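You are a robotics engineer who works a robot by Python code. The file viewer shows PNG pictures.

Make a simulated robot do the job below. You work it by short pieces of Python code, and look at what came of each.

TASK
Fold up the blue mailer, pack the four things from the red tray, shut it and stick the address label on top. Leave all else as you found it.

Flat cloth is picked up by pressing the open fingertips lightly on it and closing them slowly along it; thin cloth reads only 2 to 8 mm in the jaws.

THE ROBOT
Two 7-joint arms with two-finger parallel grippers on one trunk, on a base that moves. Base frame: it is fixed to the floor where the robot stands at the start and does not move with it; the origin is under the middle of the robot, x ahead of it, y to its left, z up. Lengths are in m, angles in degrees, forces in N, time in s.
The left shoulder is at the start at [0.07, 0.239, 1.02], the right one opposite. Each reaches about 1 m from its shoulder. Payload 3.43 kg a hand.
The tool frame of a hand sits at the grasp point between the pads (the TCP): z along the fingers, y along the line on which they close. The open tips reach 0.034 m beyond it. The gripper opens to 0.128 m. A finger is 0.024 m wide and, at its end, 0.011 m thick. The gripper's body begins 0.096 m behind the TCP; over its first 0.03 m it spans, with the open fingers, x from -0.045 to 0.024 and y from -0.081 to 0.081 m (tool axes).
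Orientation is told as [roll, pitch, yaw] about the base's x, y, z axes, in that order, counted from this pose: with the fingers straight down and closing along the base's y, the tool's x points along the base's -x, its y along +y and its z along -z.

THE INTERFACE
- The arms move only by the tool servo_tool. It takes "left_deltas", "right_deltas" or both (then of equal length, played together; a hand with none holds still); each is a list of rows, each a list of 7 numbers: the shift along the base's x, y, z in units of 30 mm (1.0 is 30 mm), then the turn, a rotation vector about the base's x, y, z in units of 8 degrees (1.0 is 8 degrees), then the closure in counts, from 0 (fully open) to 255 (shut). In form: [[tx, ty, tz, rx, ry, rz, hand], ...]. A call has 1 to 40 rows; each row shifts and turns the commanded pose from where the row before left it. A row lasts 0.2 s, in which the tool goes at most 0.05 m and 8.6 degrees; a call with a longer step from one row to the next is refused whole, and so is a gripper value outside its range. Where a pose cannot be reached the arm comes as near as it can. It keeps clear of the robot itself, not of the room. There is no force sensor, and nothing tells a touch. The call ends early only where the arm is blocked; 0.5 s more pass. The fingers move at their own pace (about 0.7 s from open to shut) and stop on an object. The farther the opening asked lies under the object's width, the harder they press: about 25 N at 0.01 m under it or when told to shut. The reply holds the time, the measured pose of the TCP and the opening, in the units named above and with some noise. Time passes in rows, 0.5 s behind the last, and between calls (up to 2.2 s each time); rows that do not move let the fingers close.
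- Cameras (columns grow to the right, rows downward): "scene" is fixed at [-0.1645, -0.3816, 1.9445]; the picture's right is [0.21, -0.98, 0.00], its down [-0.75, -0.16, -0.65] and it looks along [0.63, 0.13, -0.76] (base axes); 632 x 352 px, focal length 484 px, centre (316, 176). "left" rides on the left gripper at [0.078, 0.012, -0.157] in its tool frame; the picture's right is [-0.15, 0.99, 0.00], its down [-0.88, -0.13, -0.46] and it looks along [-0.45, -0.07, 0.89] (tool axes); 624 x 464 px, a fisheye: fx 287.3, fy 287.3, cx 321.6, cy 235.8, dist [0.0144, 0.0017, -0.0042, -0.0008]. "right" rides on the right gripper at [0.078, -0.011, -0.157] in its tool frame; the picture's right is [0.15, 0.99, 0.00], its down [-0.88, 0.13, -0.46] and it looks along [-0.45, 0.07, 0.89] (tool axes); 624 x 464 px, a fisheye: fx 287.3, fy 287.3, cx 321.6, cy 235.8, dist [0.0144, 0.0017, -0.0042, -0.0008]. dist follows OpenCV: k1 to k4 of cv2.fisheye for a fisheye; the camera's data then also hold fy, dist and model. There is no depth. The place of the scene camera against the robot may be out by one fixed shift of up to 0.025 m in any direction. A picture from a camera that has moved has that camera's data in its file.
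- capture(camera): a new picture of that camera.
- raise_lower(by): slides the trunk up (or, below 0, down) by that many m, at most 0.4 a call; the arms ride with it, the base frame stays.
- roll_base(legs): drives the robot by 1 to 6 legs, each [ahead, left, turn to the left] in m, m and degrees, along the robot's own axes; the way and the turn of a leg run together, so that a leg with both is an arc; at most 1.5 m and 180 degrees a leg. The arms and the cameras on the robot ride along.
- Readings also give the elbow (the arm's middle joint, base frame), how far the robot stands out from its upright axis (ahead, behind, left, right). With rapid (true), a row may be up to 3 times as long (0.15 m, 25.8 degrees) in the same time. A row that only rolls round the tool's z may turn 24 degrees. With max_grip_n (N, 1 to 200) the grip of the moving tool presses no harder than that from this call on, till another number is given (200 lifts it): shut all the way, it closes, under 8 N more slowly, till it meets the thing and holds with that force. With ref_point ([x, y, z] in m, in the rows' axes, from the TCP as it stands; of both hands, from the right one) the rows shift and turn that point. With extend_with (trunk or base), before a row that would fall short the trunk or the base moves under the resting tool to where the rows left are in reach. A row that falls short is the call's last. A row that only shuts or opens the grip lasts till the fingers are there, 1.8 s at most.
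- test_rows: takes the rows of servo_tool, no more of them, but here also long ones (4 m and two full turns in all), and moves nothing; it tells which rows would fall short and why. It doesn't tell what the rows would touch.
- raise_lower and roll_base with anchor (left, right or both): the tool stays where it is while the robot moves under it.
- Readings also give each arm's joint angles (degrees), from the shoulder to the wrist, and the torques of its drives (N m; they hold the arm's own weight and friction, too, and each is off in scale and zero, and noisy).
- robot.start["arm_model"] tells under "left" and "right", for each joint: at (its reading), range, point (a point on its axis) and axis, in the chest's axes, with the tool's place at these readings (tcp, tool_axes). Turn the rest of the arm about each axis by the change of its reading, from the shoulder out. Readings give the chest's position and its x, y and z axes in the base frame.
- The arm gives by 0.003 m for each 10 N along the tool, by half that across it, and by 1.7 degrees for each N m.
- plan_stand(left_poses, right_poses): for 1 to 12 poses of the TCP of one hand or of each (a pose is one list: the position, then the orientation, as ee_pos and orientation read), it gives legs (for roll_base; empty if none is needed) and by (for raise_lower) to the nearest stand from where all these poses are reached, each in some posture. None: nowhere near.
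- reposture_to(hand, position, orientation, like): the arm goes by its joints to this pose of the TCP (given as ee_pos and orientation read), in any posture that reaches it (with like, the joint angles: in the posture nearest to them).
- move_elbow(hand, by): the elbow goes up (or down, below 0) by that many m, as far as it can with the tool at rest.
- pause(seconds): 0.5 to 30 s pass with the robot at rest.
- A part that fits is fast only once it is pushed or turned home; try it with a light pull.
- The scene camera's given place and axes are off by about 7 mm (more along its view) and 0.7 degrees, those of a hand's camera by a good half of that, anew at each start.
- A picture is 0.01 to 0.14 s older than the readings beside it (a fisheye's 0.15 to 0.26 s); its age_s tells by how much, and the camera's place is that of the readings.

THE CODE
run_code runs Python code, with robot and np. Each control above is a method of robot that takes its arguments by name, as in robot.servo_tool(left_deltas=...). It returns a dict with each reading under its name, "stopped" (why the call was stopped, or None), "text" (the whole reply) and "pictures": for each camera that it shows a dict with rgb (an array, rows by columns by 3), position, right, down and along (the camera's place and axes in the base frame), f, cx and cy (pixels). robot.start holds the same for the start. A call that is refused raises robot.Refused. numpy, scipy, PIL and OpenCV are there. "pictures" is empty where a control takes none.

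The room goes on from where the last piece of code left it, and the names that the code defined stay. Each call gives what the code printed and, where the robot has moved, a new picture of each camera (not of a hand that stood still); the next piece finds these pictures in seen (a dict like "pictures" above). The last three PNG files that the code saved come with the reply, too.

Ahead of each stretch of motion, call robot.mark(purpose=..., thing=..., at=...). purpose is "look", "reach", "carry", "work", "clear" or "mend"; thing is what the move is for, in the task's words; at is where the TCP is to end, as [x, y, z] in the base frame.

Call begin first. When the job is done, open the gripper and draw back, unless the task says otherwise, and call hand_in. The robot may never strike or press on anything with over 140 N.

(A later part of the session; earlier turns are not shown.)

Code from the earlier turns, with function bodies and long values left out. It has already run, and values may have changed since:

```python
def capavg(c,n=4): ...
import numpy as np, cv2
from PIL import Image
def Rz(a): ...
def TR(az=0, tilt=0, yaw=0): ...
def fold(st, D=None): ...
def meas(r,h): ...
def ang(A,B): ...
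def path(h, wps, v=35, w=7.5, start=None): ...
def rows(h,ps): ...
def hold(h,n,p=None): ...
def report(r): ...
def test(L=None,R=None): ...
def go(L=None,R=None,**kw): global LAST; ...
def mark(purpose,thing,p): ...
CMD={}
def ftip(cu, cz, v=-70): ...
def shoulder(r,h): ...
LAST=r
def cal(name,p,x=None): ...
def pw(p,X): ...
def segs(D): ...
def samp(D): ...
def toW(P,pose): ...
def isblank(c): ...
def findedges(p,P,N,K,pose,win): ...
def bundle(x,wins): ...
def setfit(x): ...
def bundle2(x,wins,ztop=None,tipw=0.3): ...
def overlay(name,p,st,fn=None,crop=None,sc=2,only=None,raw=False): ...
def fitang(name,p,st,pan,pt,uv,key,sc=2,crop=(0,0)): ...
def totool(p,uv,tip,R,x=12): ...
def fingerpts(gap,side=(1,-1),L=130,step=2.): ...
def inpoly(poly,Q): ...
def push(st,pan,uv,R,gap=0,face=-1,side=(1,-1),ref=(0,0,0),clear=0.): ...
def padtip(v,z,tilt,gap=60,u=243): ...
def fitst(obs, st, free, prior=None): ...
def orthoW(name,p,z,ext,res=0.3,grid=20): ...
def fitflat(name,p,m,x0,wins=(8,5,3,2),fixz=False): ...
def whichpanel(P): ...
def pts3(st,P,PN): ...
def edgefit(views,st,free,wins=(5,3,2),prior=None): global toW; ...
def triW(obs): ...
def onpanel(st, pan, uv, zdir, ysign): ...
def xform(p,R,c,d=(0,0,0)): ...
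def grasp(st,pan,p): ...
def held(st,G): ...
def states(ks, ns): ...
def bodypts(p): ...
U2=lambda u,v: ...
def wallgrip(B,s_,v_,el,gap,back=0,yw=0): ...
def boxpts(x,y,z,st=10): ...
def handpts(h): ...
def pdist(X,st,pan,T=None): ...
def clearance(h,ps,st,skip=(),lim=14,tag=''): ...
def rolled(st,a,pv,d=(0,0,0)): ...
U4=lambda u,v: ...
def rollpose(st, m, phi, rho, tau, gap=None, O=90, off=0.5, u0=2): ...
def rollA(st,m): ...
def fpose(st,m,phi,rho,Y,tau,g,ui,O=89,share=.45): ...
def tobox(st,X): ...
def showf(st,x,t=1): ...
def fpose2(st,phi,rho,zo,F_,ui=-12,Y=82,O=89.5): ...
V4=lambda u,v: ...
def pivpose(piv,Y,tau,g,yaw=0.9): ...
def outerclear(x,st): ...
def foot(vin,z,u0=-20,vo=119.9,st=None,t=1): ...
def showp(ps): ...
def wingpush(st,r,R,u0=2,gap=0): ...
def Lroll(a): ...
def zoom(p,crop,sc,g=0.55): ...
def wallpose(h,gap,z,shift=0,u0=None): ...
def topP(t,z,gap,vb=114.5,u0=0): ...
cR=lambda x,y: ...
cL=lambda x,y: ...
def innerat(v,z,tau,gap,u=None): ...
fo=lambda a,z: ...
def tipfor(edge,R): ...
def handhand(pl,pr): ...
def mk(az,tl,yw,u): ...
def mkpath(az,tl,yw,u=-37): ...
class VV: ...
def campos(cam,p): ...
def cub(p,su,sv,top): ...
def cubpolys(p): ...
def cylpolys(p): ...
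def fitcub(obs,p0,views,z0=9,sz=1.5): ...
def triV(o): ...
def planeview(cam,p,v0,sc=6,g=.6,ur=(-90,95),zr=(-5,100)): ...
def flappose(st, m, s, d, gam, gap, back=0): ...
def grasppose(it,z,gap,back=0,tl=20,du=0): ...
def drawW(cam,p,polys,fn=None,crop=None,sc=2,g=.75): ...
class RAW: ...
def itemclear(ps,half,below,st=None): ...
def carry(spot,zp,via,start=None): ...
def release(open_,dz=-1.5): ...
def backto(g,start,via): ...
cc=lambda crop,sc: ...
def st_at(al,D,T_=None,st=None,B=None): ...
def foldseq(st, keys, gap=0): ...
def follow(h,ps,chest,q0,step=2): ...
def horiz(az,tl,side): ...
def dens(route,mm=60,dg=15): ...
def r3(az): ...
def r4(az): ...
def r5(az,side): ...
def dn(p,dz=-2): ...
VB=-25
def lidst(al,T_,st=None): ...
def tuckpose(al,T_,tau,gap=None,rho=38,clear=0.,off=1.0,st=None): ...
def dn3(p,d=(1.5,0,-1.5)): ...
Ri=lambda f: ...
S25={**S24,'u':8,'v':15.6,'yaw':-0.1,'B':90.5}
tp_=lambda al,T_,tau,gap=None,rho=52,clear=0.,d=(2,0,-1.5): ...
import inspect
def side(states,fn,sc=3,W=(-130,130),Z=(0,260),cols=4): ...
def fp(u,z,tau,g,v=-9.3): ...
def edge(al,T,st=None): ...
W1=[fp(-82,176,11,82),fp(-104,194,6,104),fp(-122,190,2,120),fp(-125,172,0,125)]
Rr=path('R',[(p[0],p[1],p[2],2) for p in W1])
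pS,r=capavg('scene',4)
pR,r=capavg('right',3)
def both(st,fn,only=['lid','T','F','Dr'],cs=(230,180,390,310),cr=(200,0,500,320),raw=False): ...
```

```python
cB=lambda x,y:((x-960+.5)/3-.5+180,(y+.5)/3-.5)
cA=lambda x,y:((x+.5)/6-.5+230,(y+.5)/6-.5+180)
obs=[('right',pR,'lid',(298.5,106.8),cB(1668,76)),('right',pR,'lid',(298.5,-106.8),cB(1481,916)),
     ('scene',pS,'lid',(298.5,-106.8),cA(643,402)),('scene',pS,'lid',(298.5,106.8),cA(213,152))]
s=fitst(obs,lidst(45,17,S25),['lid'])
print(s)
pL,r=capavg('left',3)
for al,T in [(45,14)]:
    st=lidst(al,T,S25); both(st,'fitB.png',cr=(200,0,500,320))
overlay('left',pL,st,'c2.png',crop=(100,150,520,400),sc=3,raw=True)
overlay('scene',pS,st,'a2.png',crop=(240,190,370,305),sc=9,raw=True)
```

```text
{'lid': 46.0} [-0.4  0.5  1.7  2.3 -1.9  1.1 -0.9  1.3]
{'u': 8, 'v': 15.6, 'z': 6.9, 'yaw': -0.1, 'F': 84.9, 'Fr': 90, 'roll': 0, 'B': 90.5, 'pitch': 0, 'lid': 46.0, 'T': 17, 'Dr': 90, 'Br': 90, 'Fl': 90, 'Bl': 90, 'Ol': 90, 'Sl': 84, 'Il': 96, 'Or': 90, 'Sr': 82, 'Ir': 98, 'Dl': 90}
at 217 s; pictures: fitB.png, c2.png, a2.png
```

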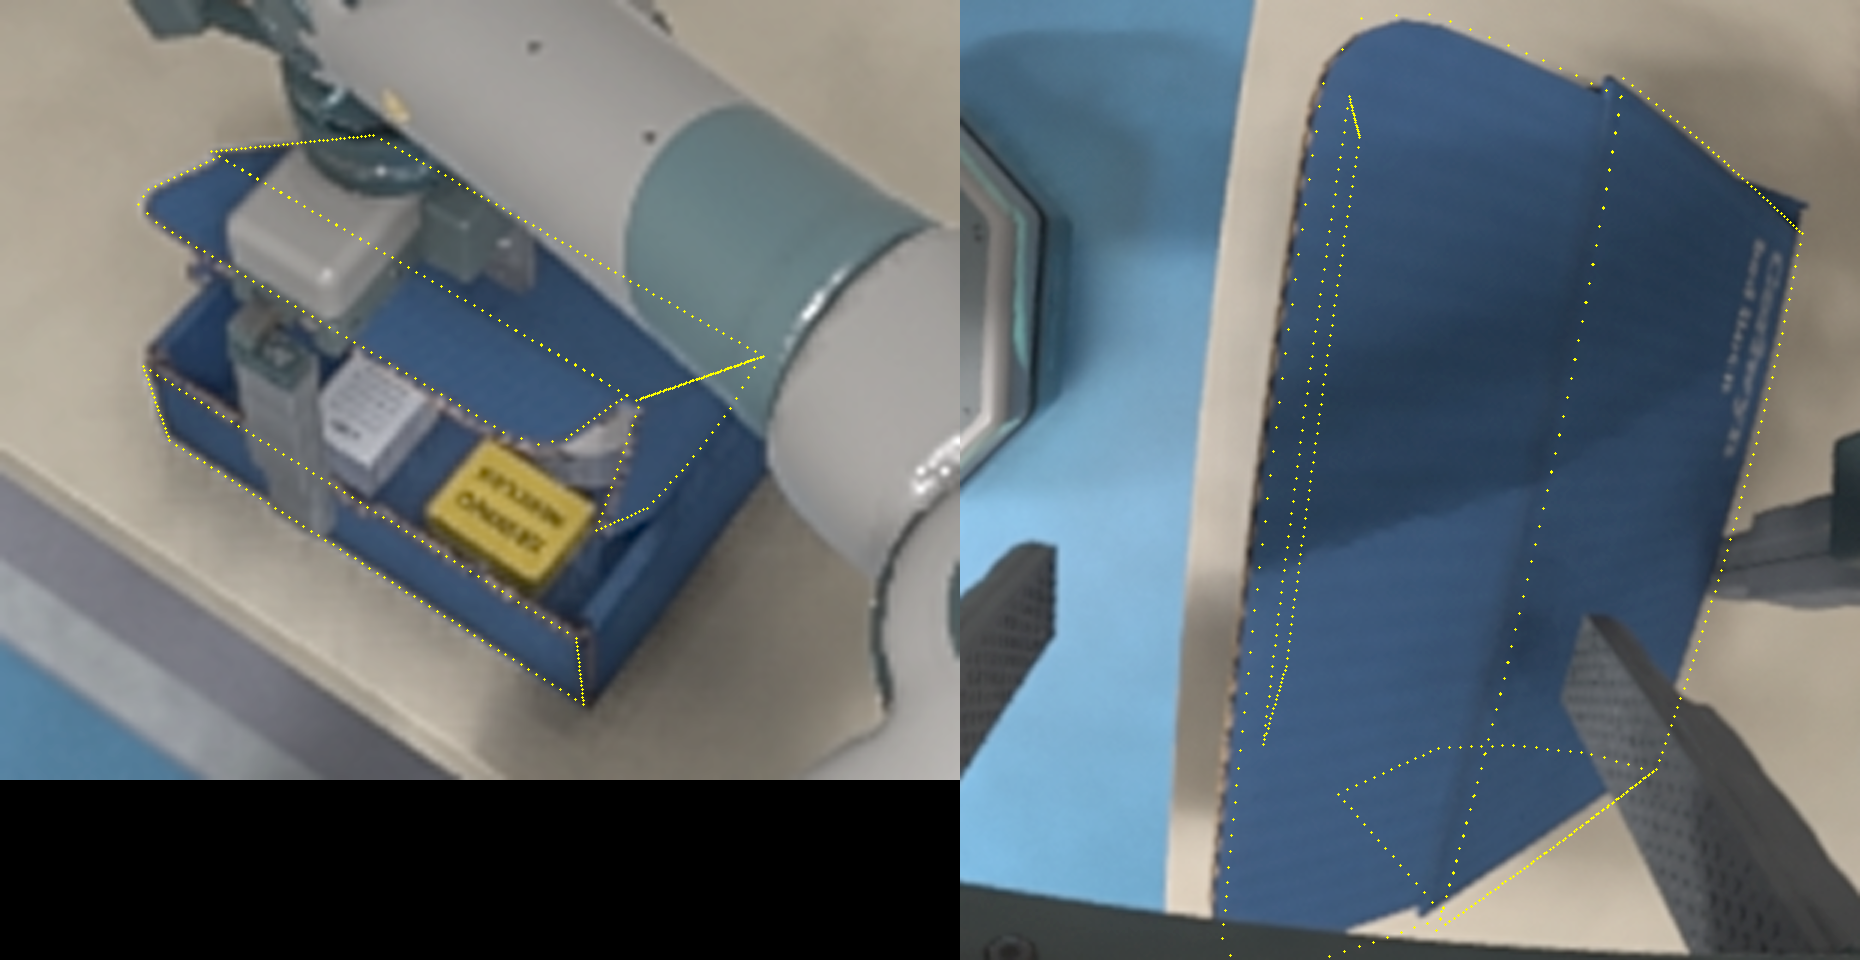

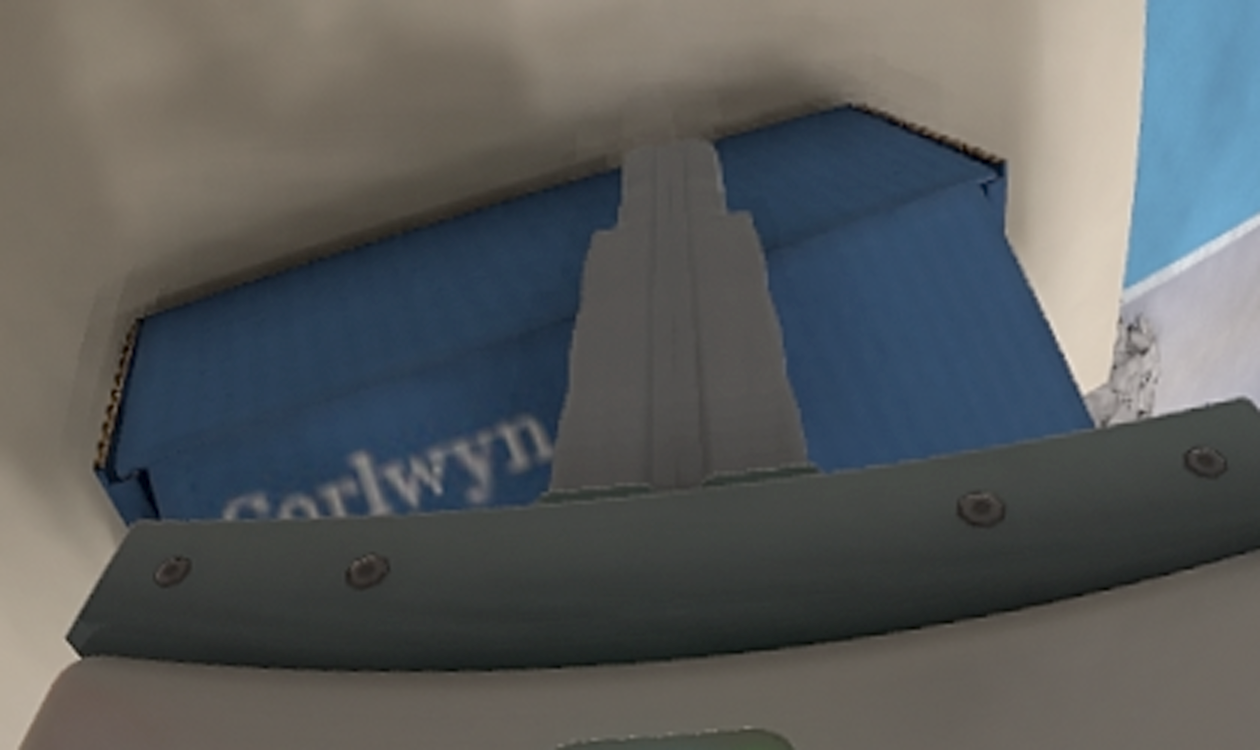

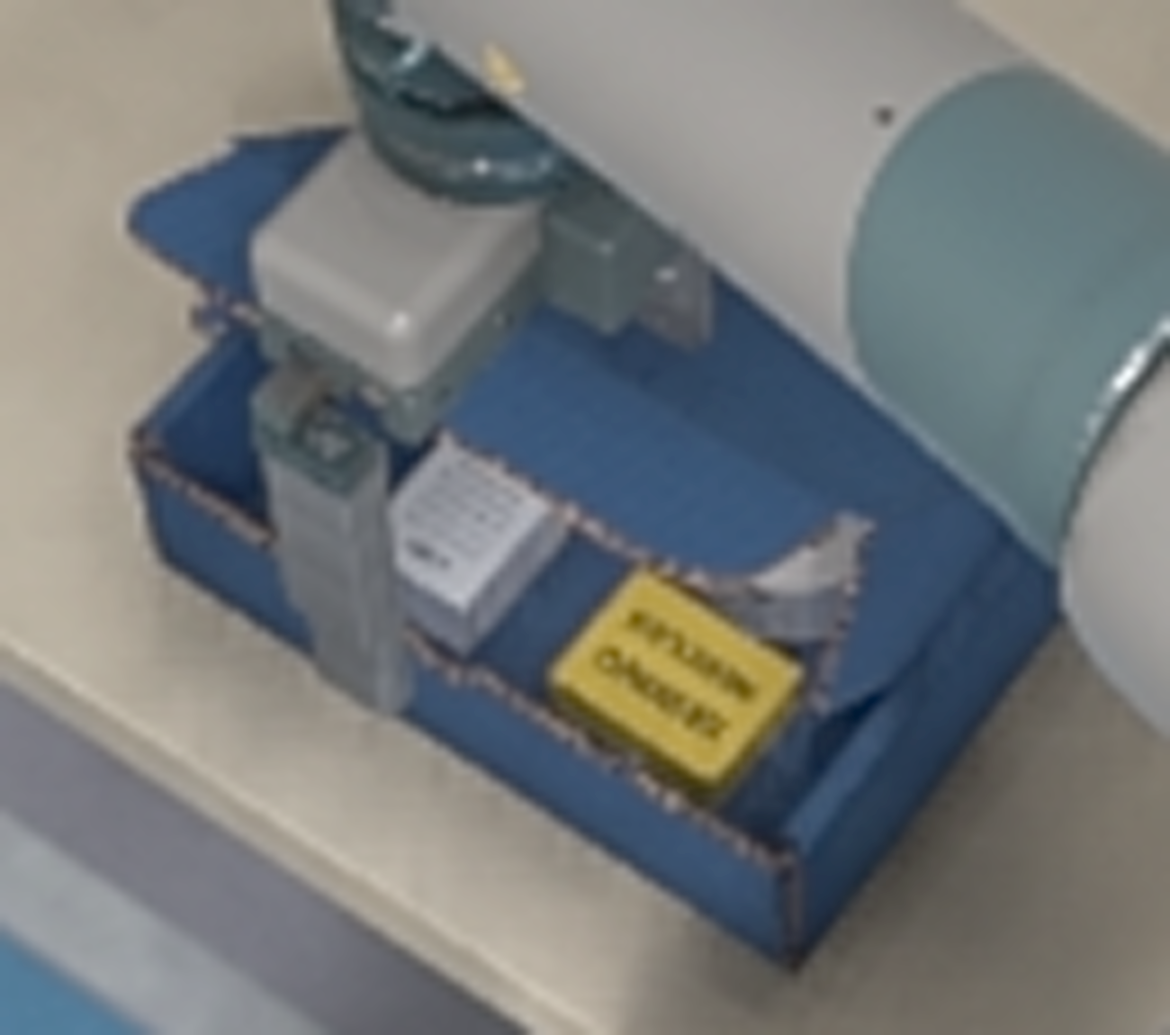

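```python
from scipy.optimize import brentq
def ep(al,T,g=92,e=10,gapu=0.,lidclr=0.,d=(2,-1.2),st=None,tau=None):
    st=st or S25
    E=edge(al,T,st); Rp,tp=fold(lidst(al,T,st))[1]['lid']
    def mk(tau):
        t=np.radians(tau); z=np.array([np.sin(t),-np.cos(t)]); y=np.array([np.cos(t),np.sin(t)])
        c=E[[0,2]]+e*z-(gapu+1.0)*y
        return c,y
    def f(tau):
        c,y=mk(tau); b=c+g*y; q=(np.array([b[0],-9.3,b[1]])-tp)@Rp
        return -q[2]-1.4-lidclr
    if tau is None: tau=brentq(f,-30,45)
    c,y=mk(tau)
    return fp(c[0]+d[0],c[1]+d[1],tau,g),tau
SS=[];EP=[]
for al,T,gu,lc in [(28,14,3,0),(29,28,-1,1),(30,44,-4,3),(31,60,-5,4),(32,76,-5,4),(32,92,-5,3),(31,106,-4,1)]:
    p,tau=ep(al,T,gapu=gu,lidclr=lc); EP.append(p); print(al,T,round(tau,1),p[0].round(1),(p[0]-p[1]@[0,46,0]).round(1),handhand([CMD['L']],[p])); SS.append((f'{al},{T}',lidst(al,T,S25),p))
side(SS,'side3.png')
Rr=path('R',[(p[0],p[1],p[2],3) for p in EP]); test(None,Rr)
```

```text
28 14 -10.0 [-72.   -9.4 147.7] [-117.3   -9.3  155.7] [24]
29 28 -1.2 [-66.6  -9.4 141. ] [-112.6   -9.3  142. ] [39]
30 44 8.4 [-59.2  -9.4 134.1] [-104.7   -9.3  127.3] [54]
31 60 16.3 [-50.5  -9.4 127.1] [-94.7  -9.3 114.2] [61]
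32 76 21.2 [-39.3  -9.4 119.4] [-82.2  -9.3 102.8] [56]
32 92 22.0 [-24.6  -9.4 108.6] [-67.3  -9.3  91.4] [45]
31 106 19.7 [-10.3  -9.4  97.3] [-53.6  -9.3  81.8] [33]
21 rows: every row is in reach
at 217 s; pictures: scene
```

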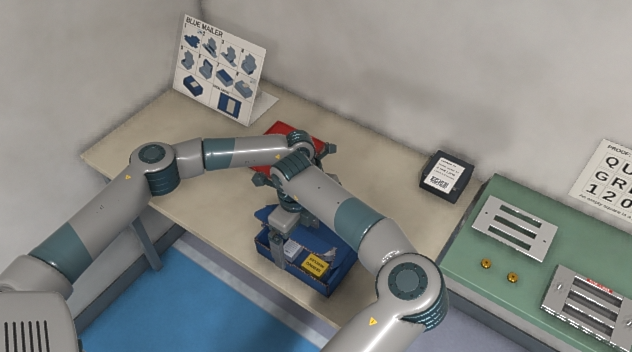

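View /workdir/runs/start0/side3.png

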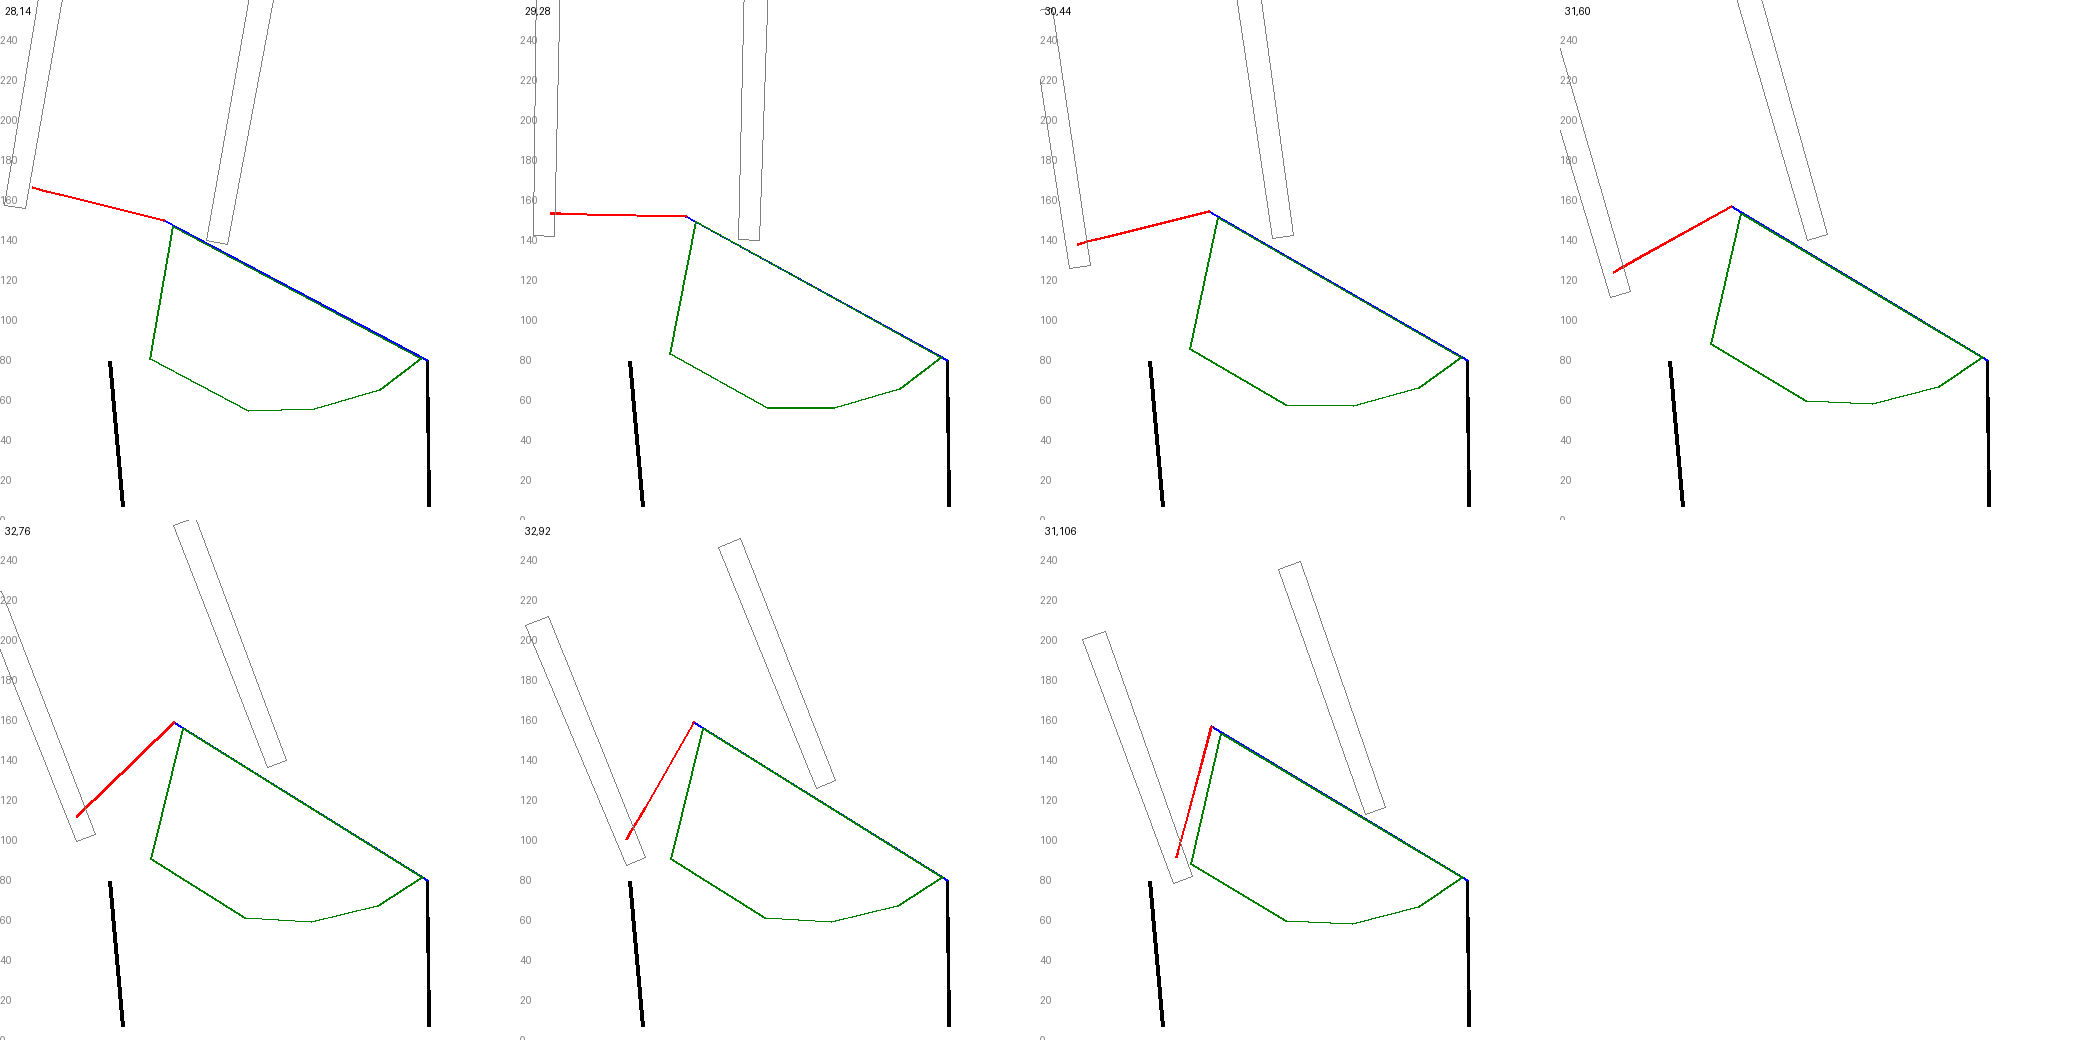

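```python
mark('work','lid and tuck flap of the blue mailer',EP[0])
Rr=path('R',[(EP[0][0],EP[0][1],EP[0][2],5)])
r=go(None,Rr)
pS,r=capavg('scene',4); pR,r=capavg('right',3)
both(lidst(28,14,S25),'fitC.png',cr=(200,0,500,320))
```

```text
t 218.8 stopped None
L tip [ 96.4 -14.1  59.1] err [-4.6 -1.1  2.1] rot err [0.3 0.1 0.1] gap 0.3 q [ 87  13 -93  59 -73  69  41] tq [32.8, -2.26, 9.49, -1.46, 0.07, -0.4, -0.1]
R tip [-74.6  -9.  149.7] err [-2.6  0.4  2. ] rot err [-0.  -0.3 -0.3] gap 92.2 q [ 104   16 -102   88  -68   86  -20] tq [32.93, 0.0, 8.1, -3.62, 0.39, -0.44, -0.14]
at 219 s; pictures: scene, right, fitC.png
```

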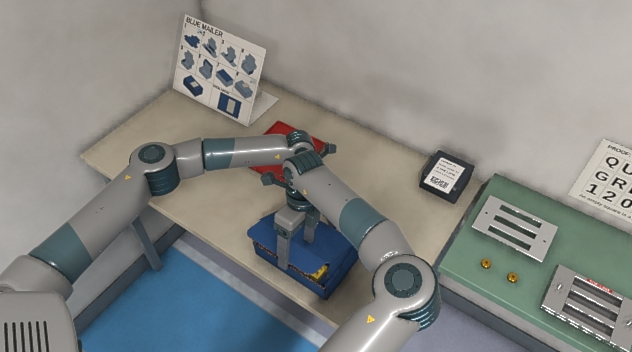

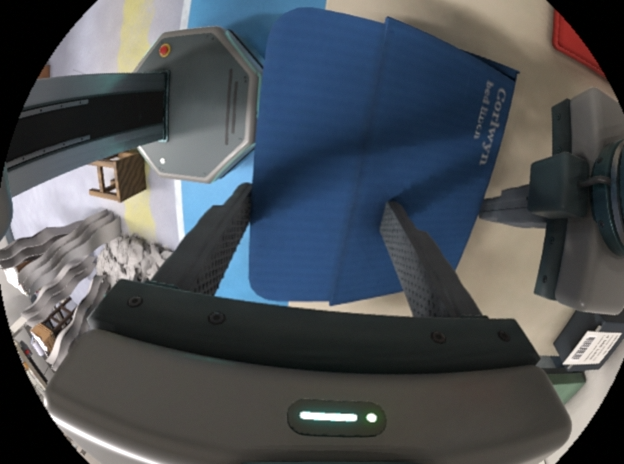

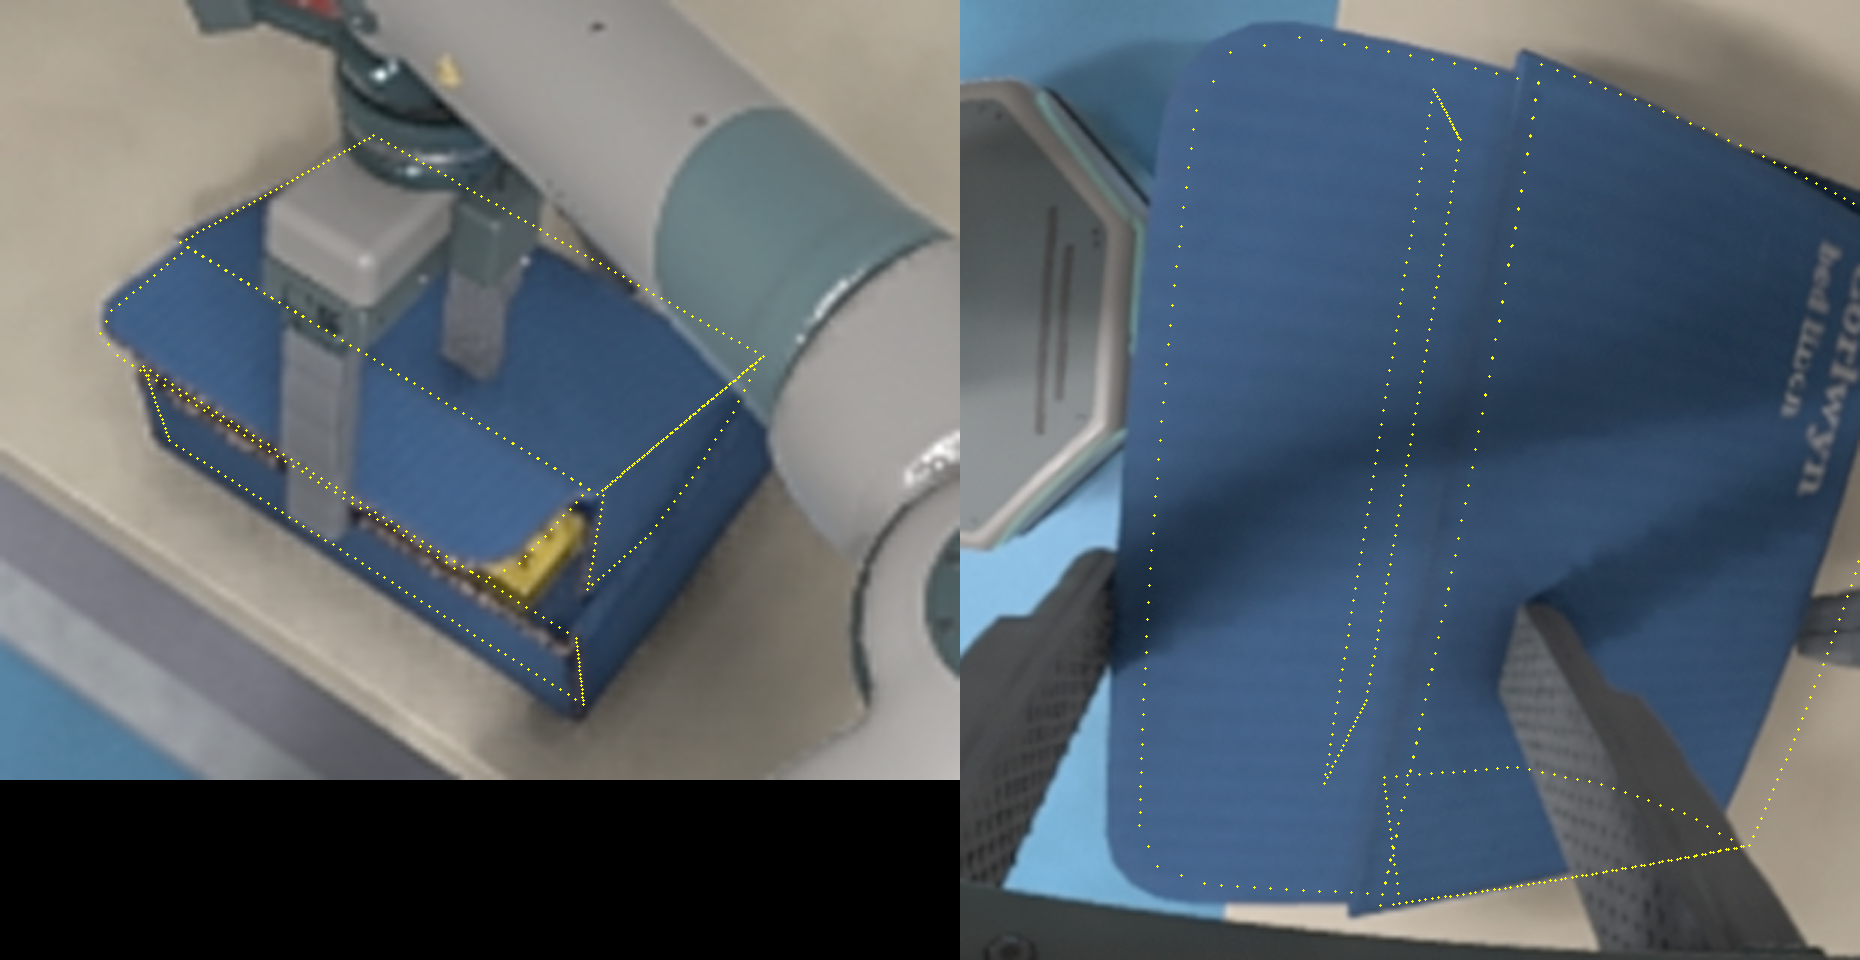

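```python
cB=lambda x,y:((x-960+.5)/3-.5+200,(y+.5)/3-.5)
pL,r=capavg('left',3)
obs=[('right',pR,'lid',(298.5,106.8),cB(1522,50)),('right',pR,'lid',(298.5,-106.8),cB(1349,917)),
     ('scene',pS,'lid',(298.5,-106.8),cA(598,497)),('scene',pS,'lid',(298.5,106.8),cA(174,236)),
     ('scene',pS,'base',(-76.4,-118.3),cA(575,718)),('scene',pS,'base',(-76.4,118.3),cA(158,446))]
s=fitst(obs,lidst(30,12,S25),['lid','u','v','yaw'])
S26={**S25,'u':s['u'],'v':s['v'],'yaw':s['yaw']}
al=180-s['lid']-s['B'];print(al)
al=180-s['B']-s['lid']
print(lidst(30,12,S25)['lid'],s['lid'])
```

```text
{'lid': 58.2, 'u': -1.9, 'v': 14.8, 'yaw': -1.0} [ 0.2  0.3  0.6 -0.  -1.8  0.2 -0.4  0.5 -0.2  1.8 -1.1  0.5]
31.299999999999997
59.5 58.2
at 219 s; pictures: none, as the robot has not moved
```

```python
st=lidst(31.3,14,S26)
both(st,'fitD.png',cr=(230,0,530,320),only=['lid','T','F','base'])
overlay('left',pL,st,'c3.png',crop=(100,150,520,400),sc=3,only=['lid','B','base'])
print(edge(31.3,14,S26), edge(31.3,17,S26))
t,R_,g=meas(LAST,'R'); print(t-R_@[0,g/2,0], t+R_@[0,g/2,0])
```

```text
[-118.6006   -8.1668  177.2335] [-119.5616   -8.15    173.8369]
[-119.9964   -8.7066  157.4534] [-29.1167  -9.341  141.9187]
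at 219 s; pictures: fitD.png, c3.png
```

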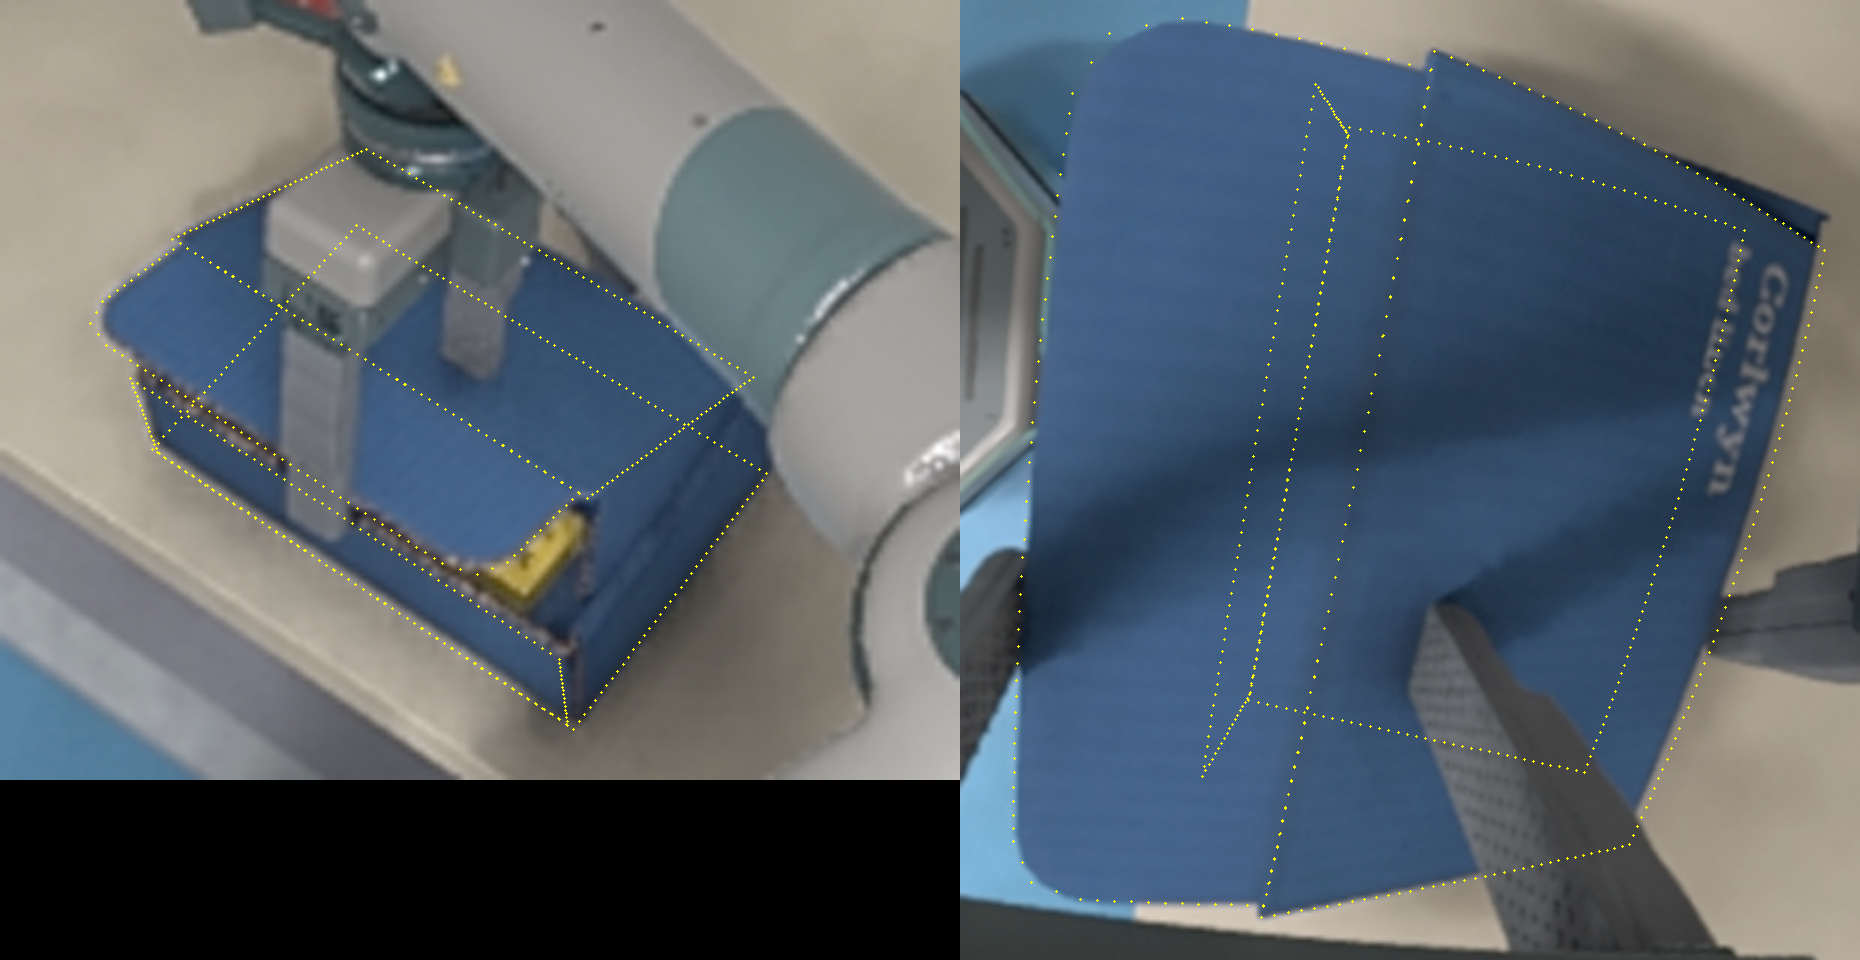

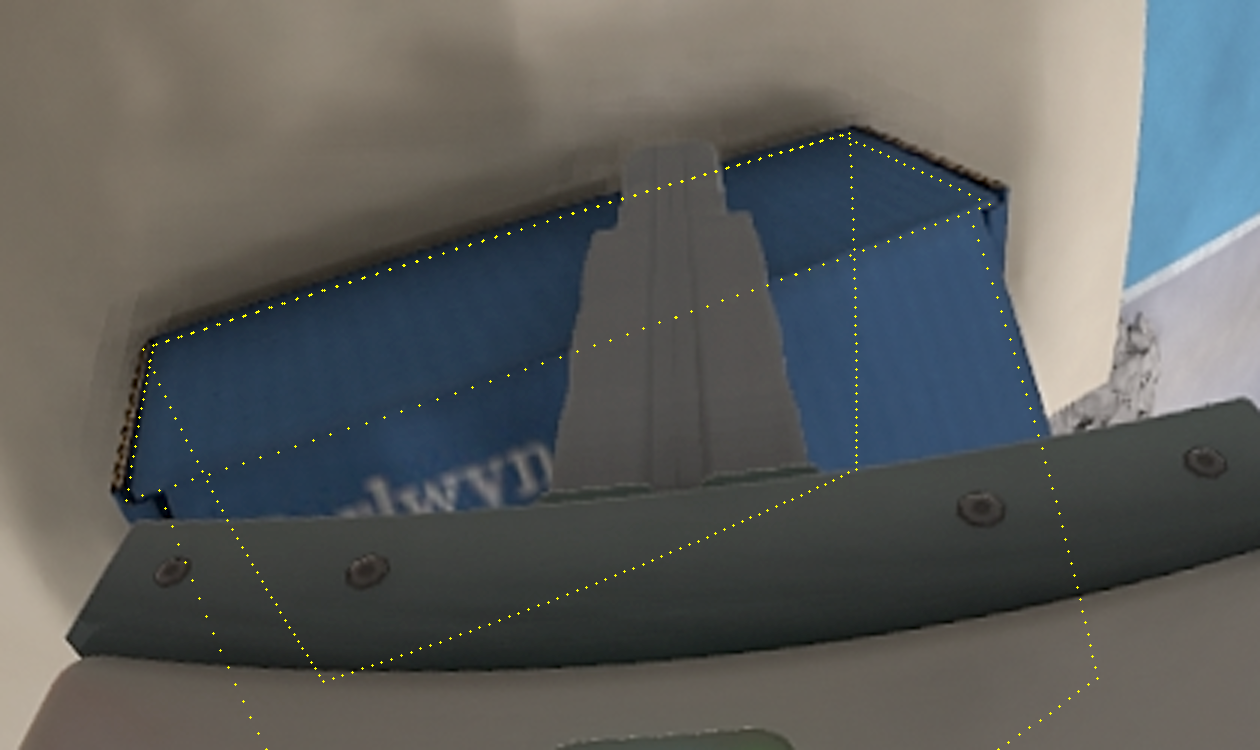

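```python
S27={**S25,'u':7.5}
SS=[];EP=[]
c=CMD['R']; w1=(c[0]+np.array([7.,0,0.]),c[1],c[2]); 
for al,T,gu,lc in [(32,27,-4,1),(33,44,-6,3),(34,60,-5,3),(35,74,-5,3),(35.5,88,-4,2)]:
    p,tau=ep(al,T,e=19,gapu=gu,lidclr=lc,st=S27); EP.append(p); print(al,T,round(tau,1),p[0].round(1),(p[0]-p[1]@[0,46,0]).round(1),(p[0]+p[1]@[0,46,0]).round(1),handhand([CMD['L']],[p]))
print(w1[0],handhand([CMD['L']],[w1]))
Rr=path('R',[(w1[0],w1[1],w1[2],2)]+[(p[0],p[1],p[2],3) for p in EP[:3]]); test(None,Rr)
```

```text
32 27 -0.8 [-59.9  -9.4 143.8] [-105.9   -9.3  144.4] [-13.9  -9.5 143.1] [33]
33 44 9.3 [-52.9  -9.4 136.4] [-98.3  -9.3 128.9] [ -7.5  -9.5 143.8] [51]
34 60 17.1 [-45.9  -9.4 128.9] [-89.8  -9.3 115.4] [ -1.9  -9.5 142.4] [57]
35 74 21.2 [-36.1  -9.4 122. ] [-79.   -9.3 105.4] [  6.8  -9.4 138.6] [52]
35.5 88 22.7 [-24.9  -9.4 113.1] [-67.4  -9.3  95.3] [ 17.5  -9.4 130.8] [44]
[-64.9985  -9.3791 147.6886] [18]
11 rows: every row is in reach
at 219 s; pictures: scene
```

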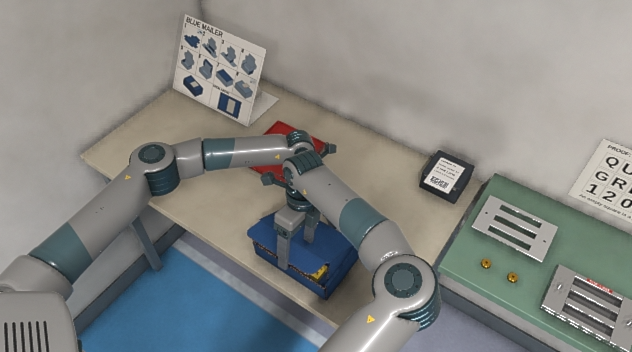

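```python
w1=fp(-110.5,154.5,-8.5,92)
mark('work','tuck flap of the blue mailer',EP[2])
Rr=path('R',[(w1[0],w1[1],w1[2],2)]+[(p[0],p[1],p[2],3) for p in EP[:3]])
r=go(None,Rr)
pS,r=capavg('scene',4); pR,r=capavg('right',3); pL,r=capavg('left',3)
st=lidst(34,60,S27)
both(st,'fitE.png',cr=(200,0,500,320),only=['lid','T','F'])
overlay('left',pL,st,'c4.png',crop=(100,150,520,400),sc=3,only=['lid','B','base'])
```

```text
t 221.6 stopped None
L tip [ 96.6 -13.9  58.8] err [-4.4 -0.9  1.8] rot err [0.3 0.1 0.1] gap 0.3 q [ 87  13 -92  59 -72  69  41] tq [32.96, -1.95, 9.57, -1.51, 0.02, -0.38, -0.05]
R tip [-47.6 -10.3 129.8] err [-1.7 -1.   0.9] rot err [ 0.2  0.2 -0.3] gap 91.9 q [ 108   18 -108  108  -95   73    2] tq [32.33, 0.67, 9.62, -4.51, -0.01, -0.24, -0.08]
at 222 s; pictures: scene, right, fitE.png, c4.png
```

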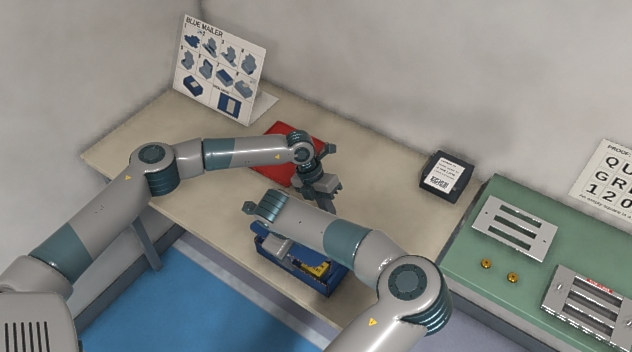

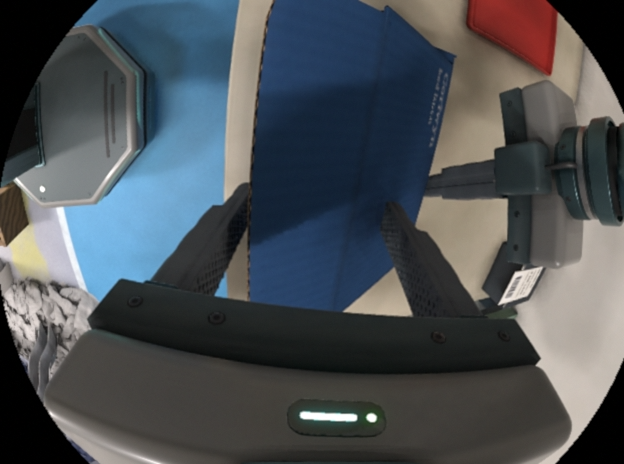

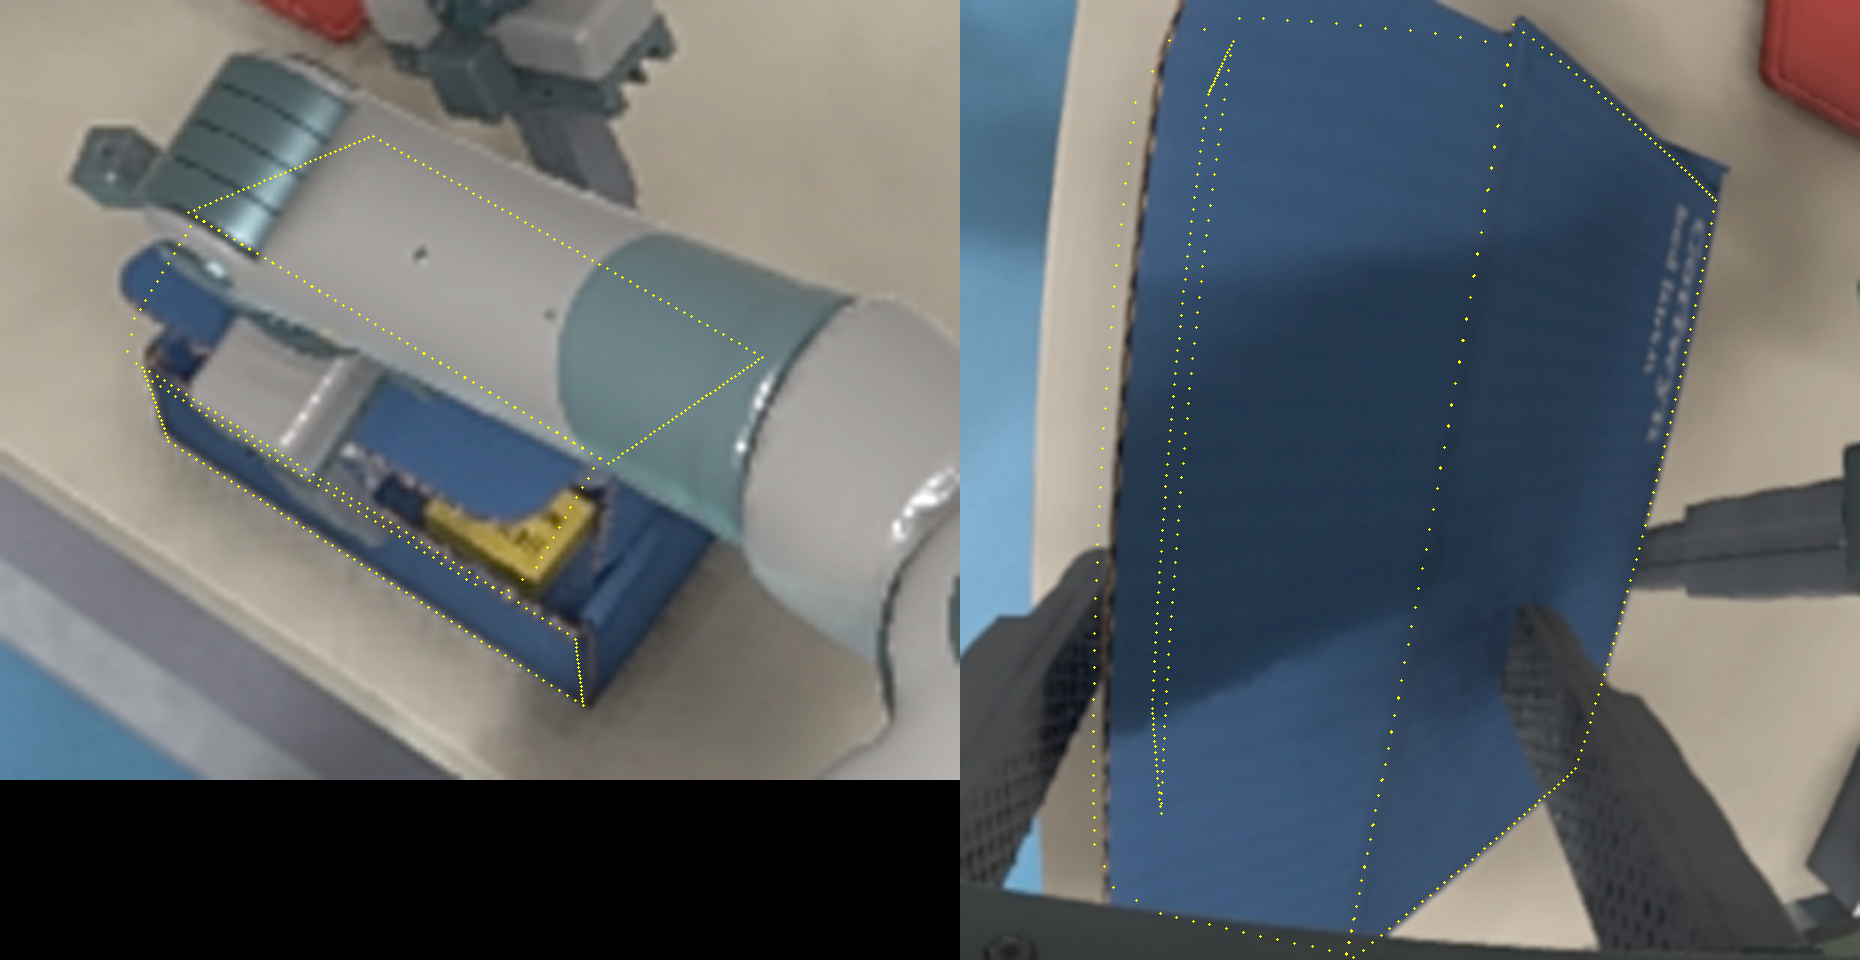

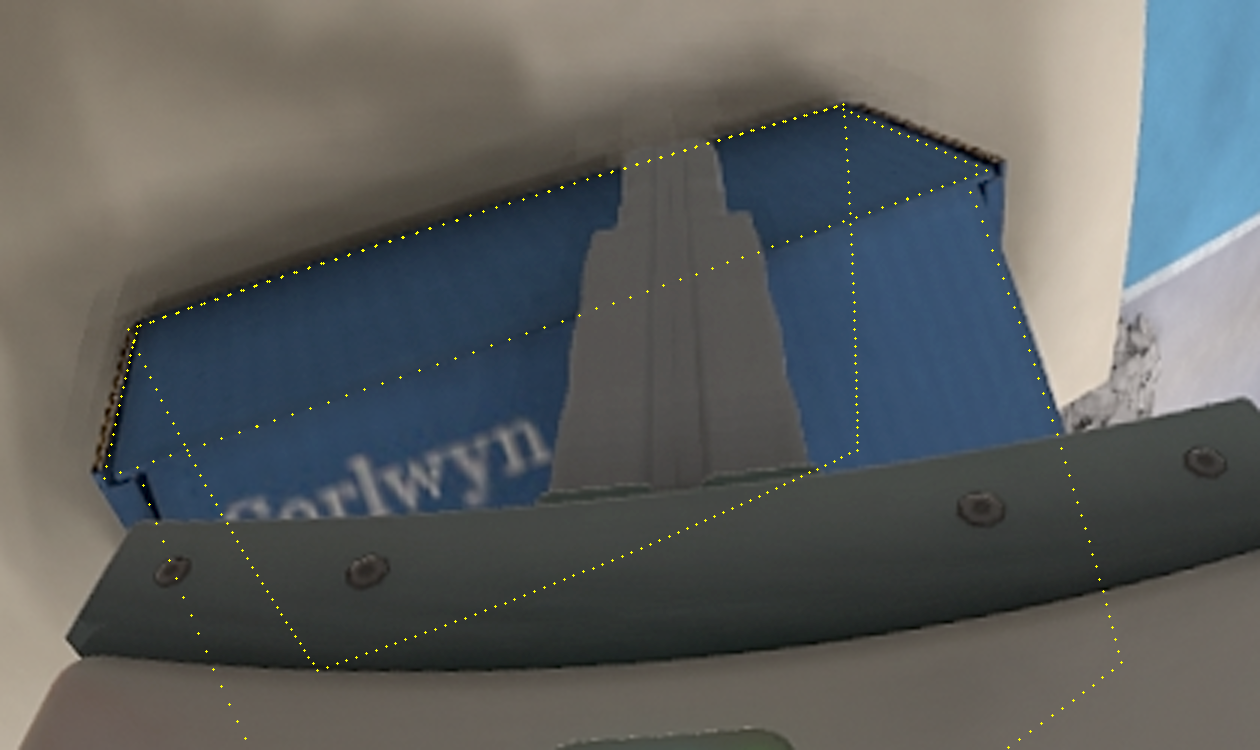

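```python
both(lidst(35.2,14,S27),'fitF.png',cr=(200,0,500,320),only=['lid','T','F'])
G=112
def ep2(al,T,g=G,e=9,rad=0.,lidclr=0.,d=(2,-1.2),st=None,tau=None):
    st=st or S27
    E=edge(al,T,st); Rp,tp=fold(lidst(al,T,st))[1]['lid']; H=np.array([st['u']+76.4,79.6]); rd=H-E[[0,2]]; rd/=np.linalg.norm(rd)
    def mk(tau):
        t=np.radians(tau); z=np.array([np.sin(t),-np.cos(t)]); y=np.array([np.cos(t),np.sin(t)])
        return E[[0,2]]+e*z-1.0*y,y
    def f(tau):
        c,y=mk(tau); b=c+g*y; q=(np.array([b[0],-9.3,b[1]])-tp)@Rp
        return -q[2]-1.4-lidclr
    if tau is None: tau=brentq(f,-30,45)
    c,y=mk(tau); c=c+rad*rd
    return fp(c[0]+d[0],c[1]+d[1],tau,g),tau
def show(p,lab=''):
    print(lab,'tau',round(np.degrees(np.arcsin(p[1][2,1])),1),'front',(p[0]-p[1]@[0,p[2]/2,0])[[0,2]].round(1),'back',(p[0]+p[1]@[0,p[2]/2,0])[[0,2]].round(1),handhand([CMD['L']],[p]))
A0=[fp(-113,128,7.5,G),fp(-121,135,-1,G),ep2(24,14,rad=-3)[0]]
for p in A0: show(p)
EP=[];SS=[]
for al,T,rd,lc in [(24,14,4,0),(28,27,5,3),(32,44,6,4),(34,60,5,4),(35,74,5,4),(35,88,4,3)]:
    p,tau=ep2(al,T,rad=rd,lidclr=lc); EP.append(p); show(p,(al,T)); SS.append((f'{al},{T}',lidst(al,T,S27),p))
Rr=path('R',[(p[0],p[1],p[2],3) for p in A0+EP]); test(None,Rr)
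```

```text
tau 7.5 front [-113.  128.] back [ -2.  142.6] [49]
 tau -1.0 front [-121.  135.] back [ -9. 133.] [37]
 tau -10.2 front [-123.1  143.2] back [-12.9 123.3] [17]
(24, 14) tau -10.2 front [-116.5  140.8] back [ -6.3 121. ] [11]
(28, 27) tau -5.0 front [-111.2  139.1] back [  0.4 129.3] [18]
(32, 44) tau 0.6 front [-102.7  132.6] back [  9.3 133.8] [23]
(34, 60) tau 5.6 front [-94.6 121.9] back [ 16.9 132.8] [26]
(35, 74) tau 8.7 front [-84.3 111.4] back [ 26.4 128.4] [24]
(35, 88) tau 9.8 front [-73.3 100.4] back [ 37.1 119.4] [16]
27 rows: every row is in reach
at 222 s; pictures: scene, fitF.png
```

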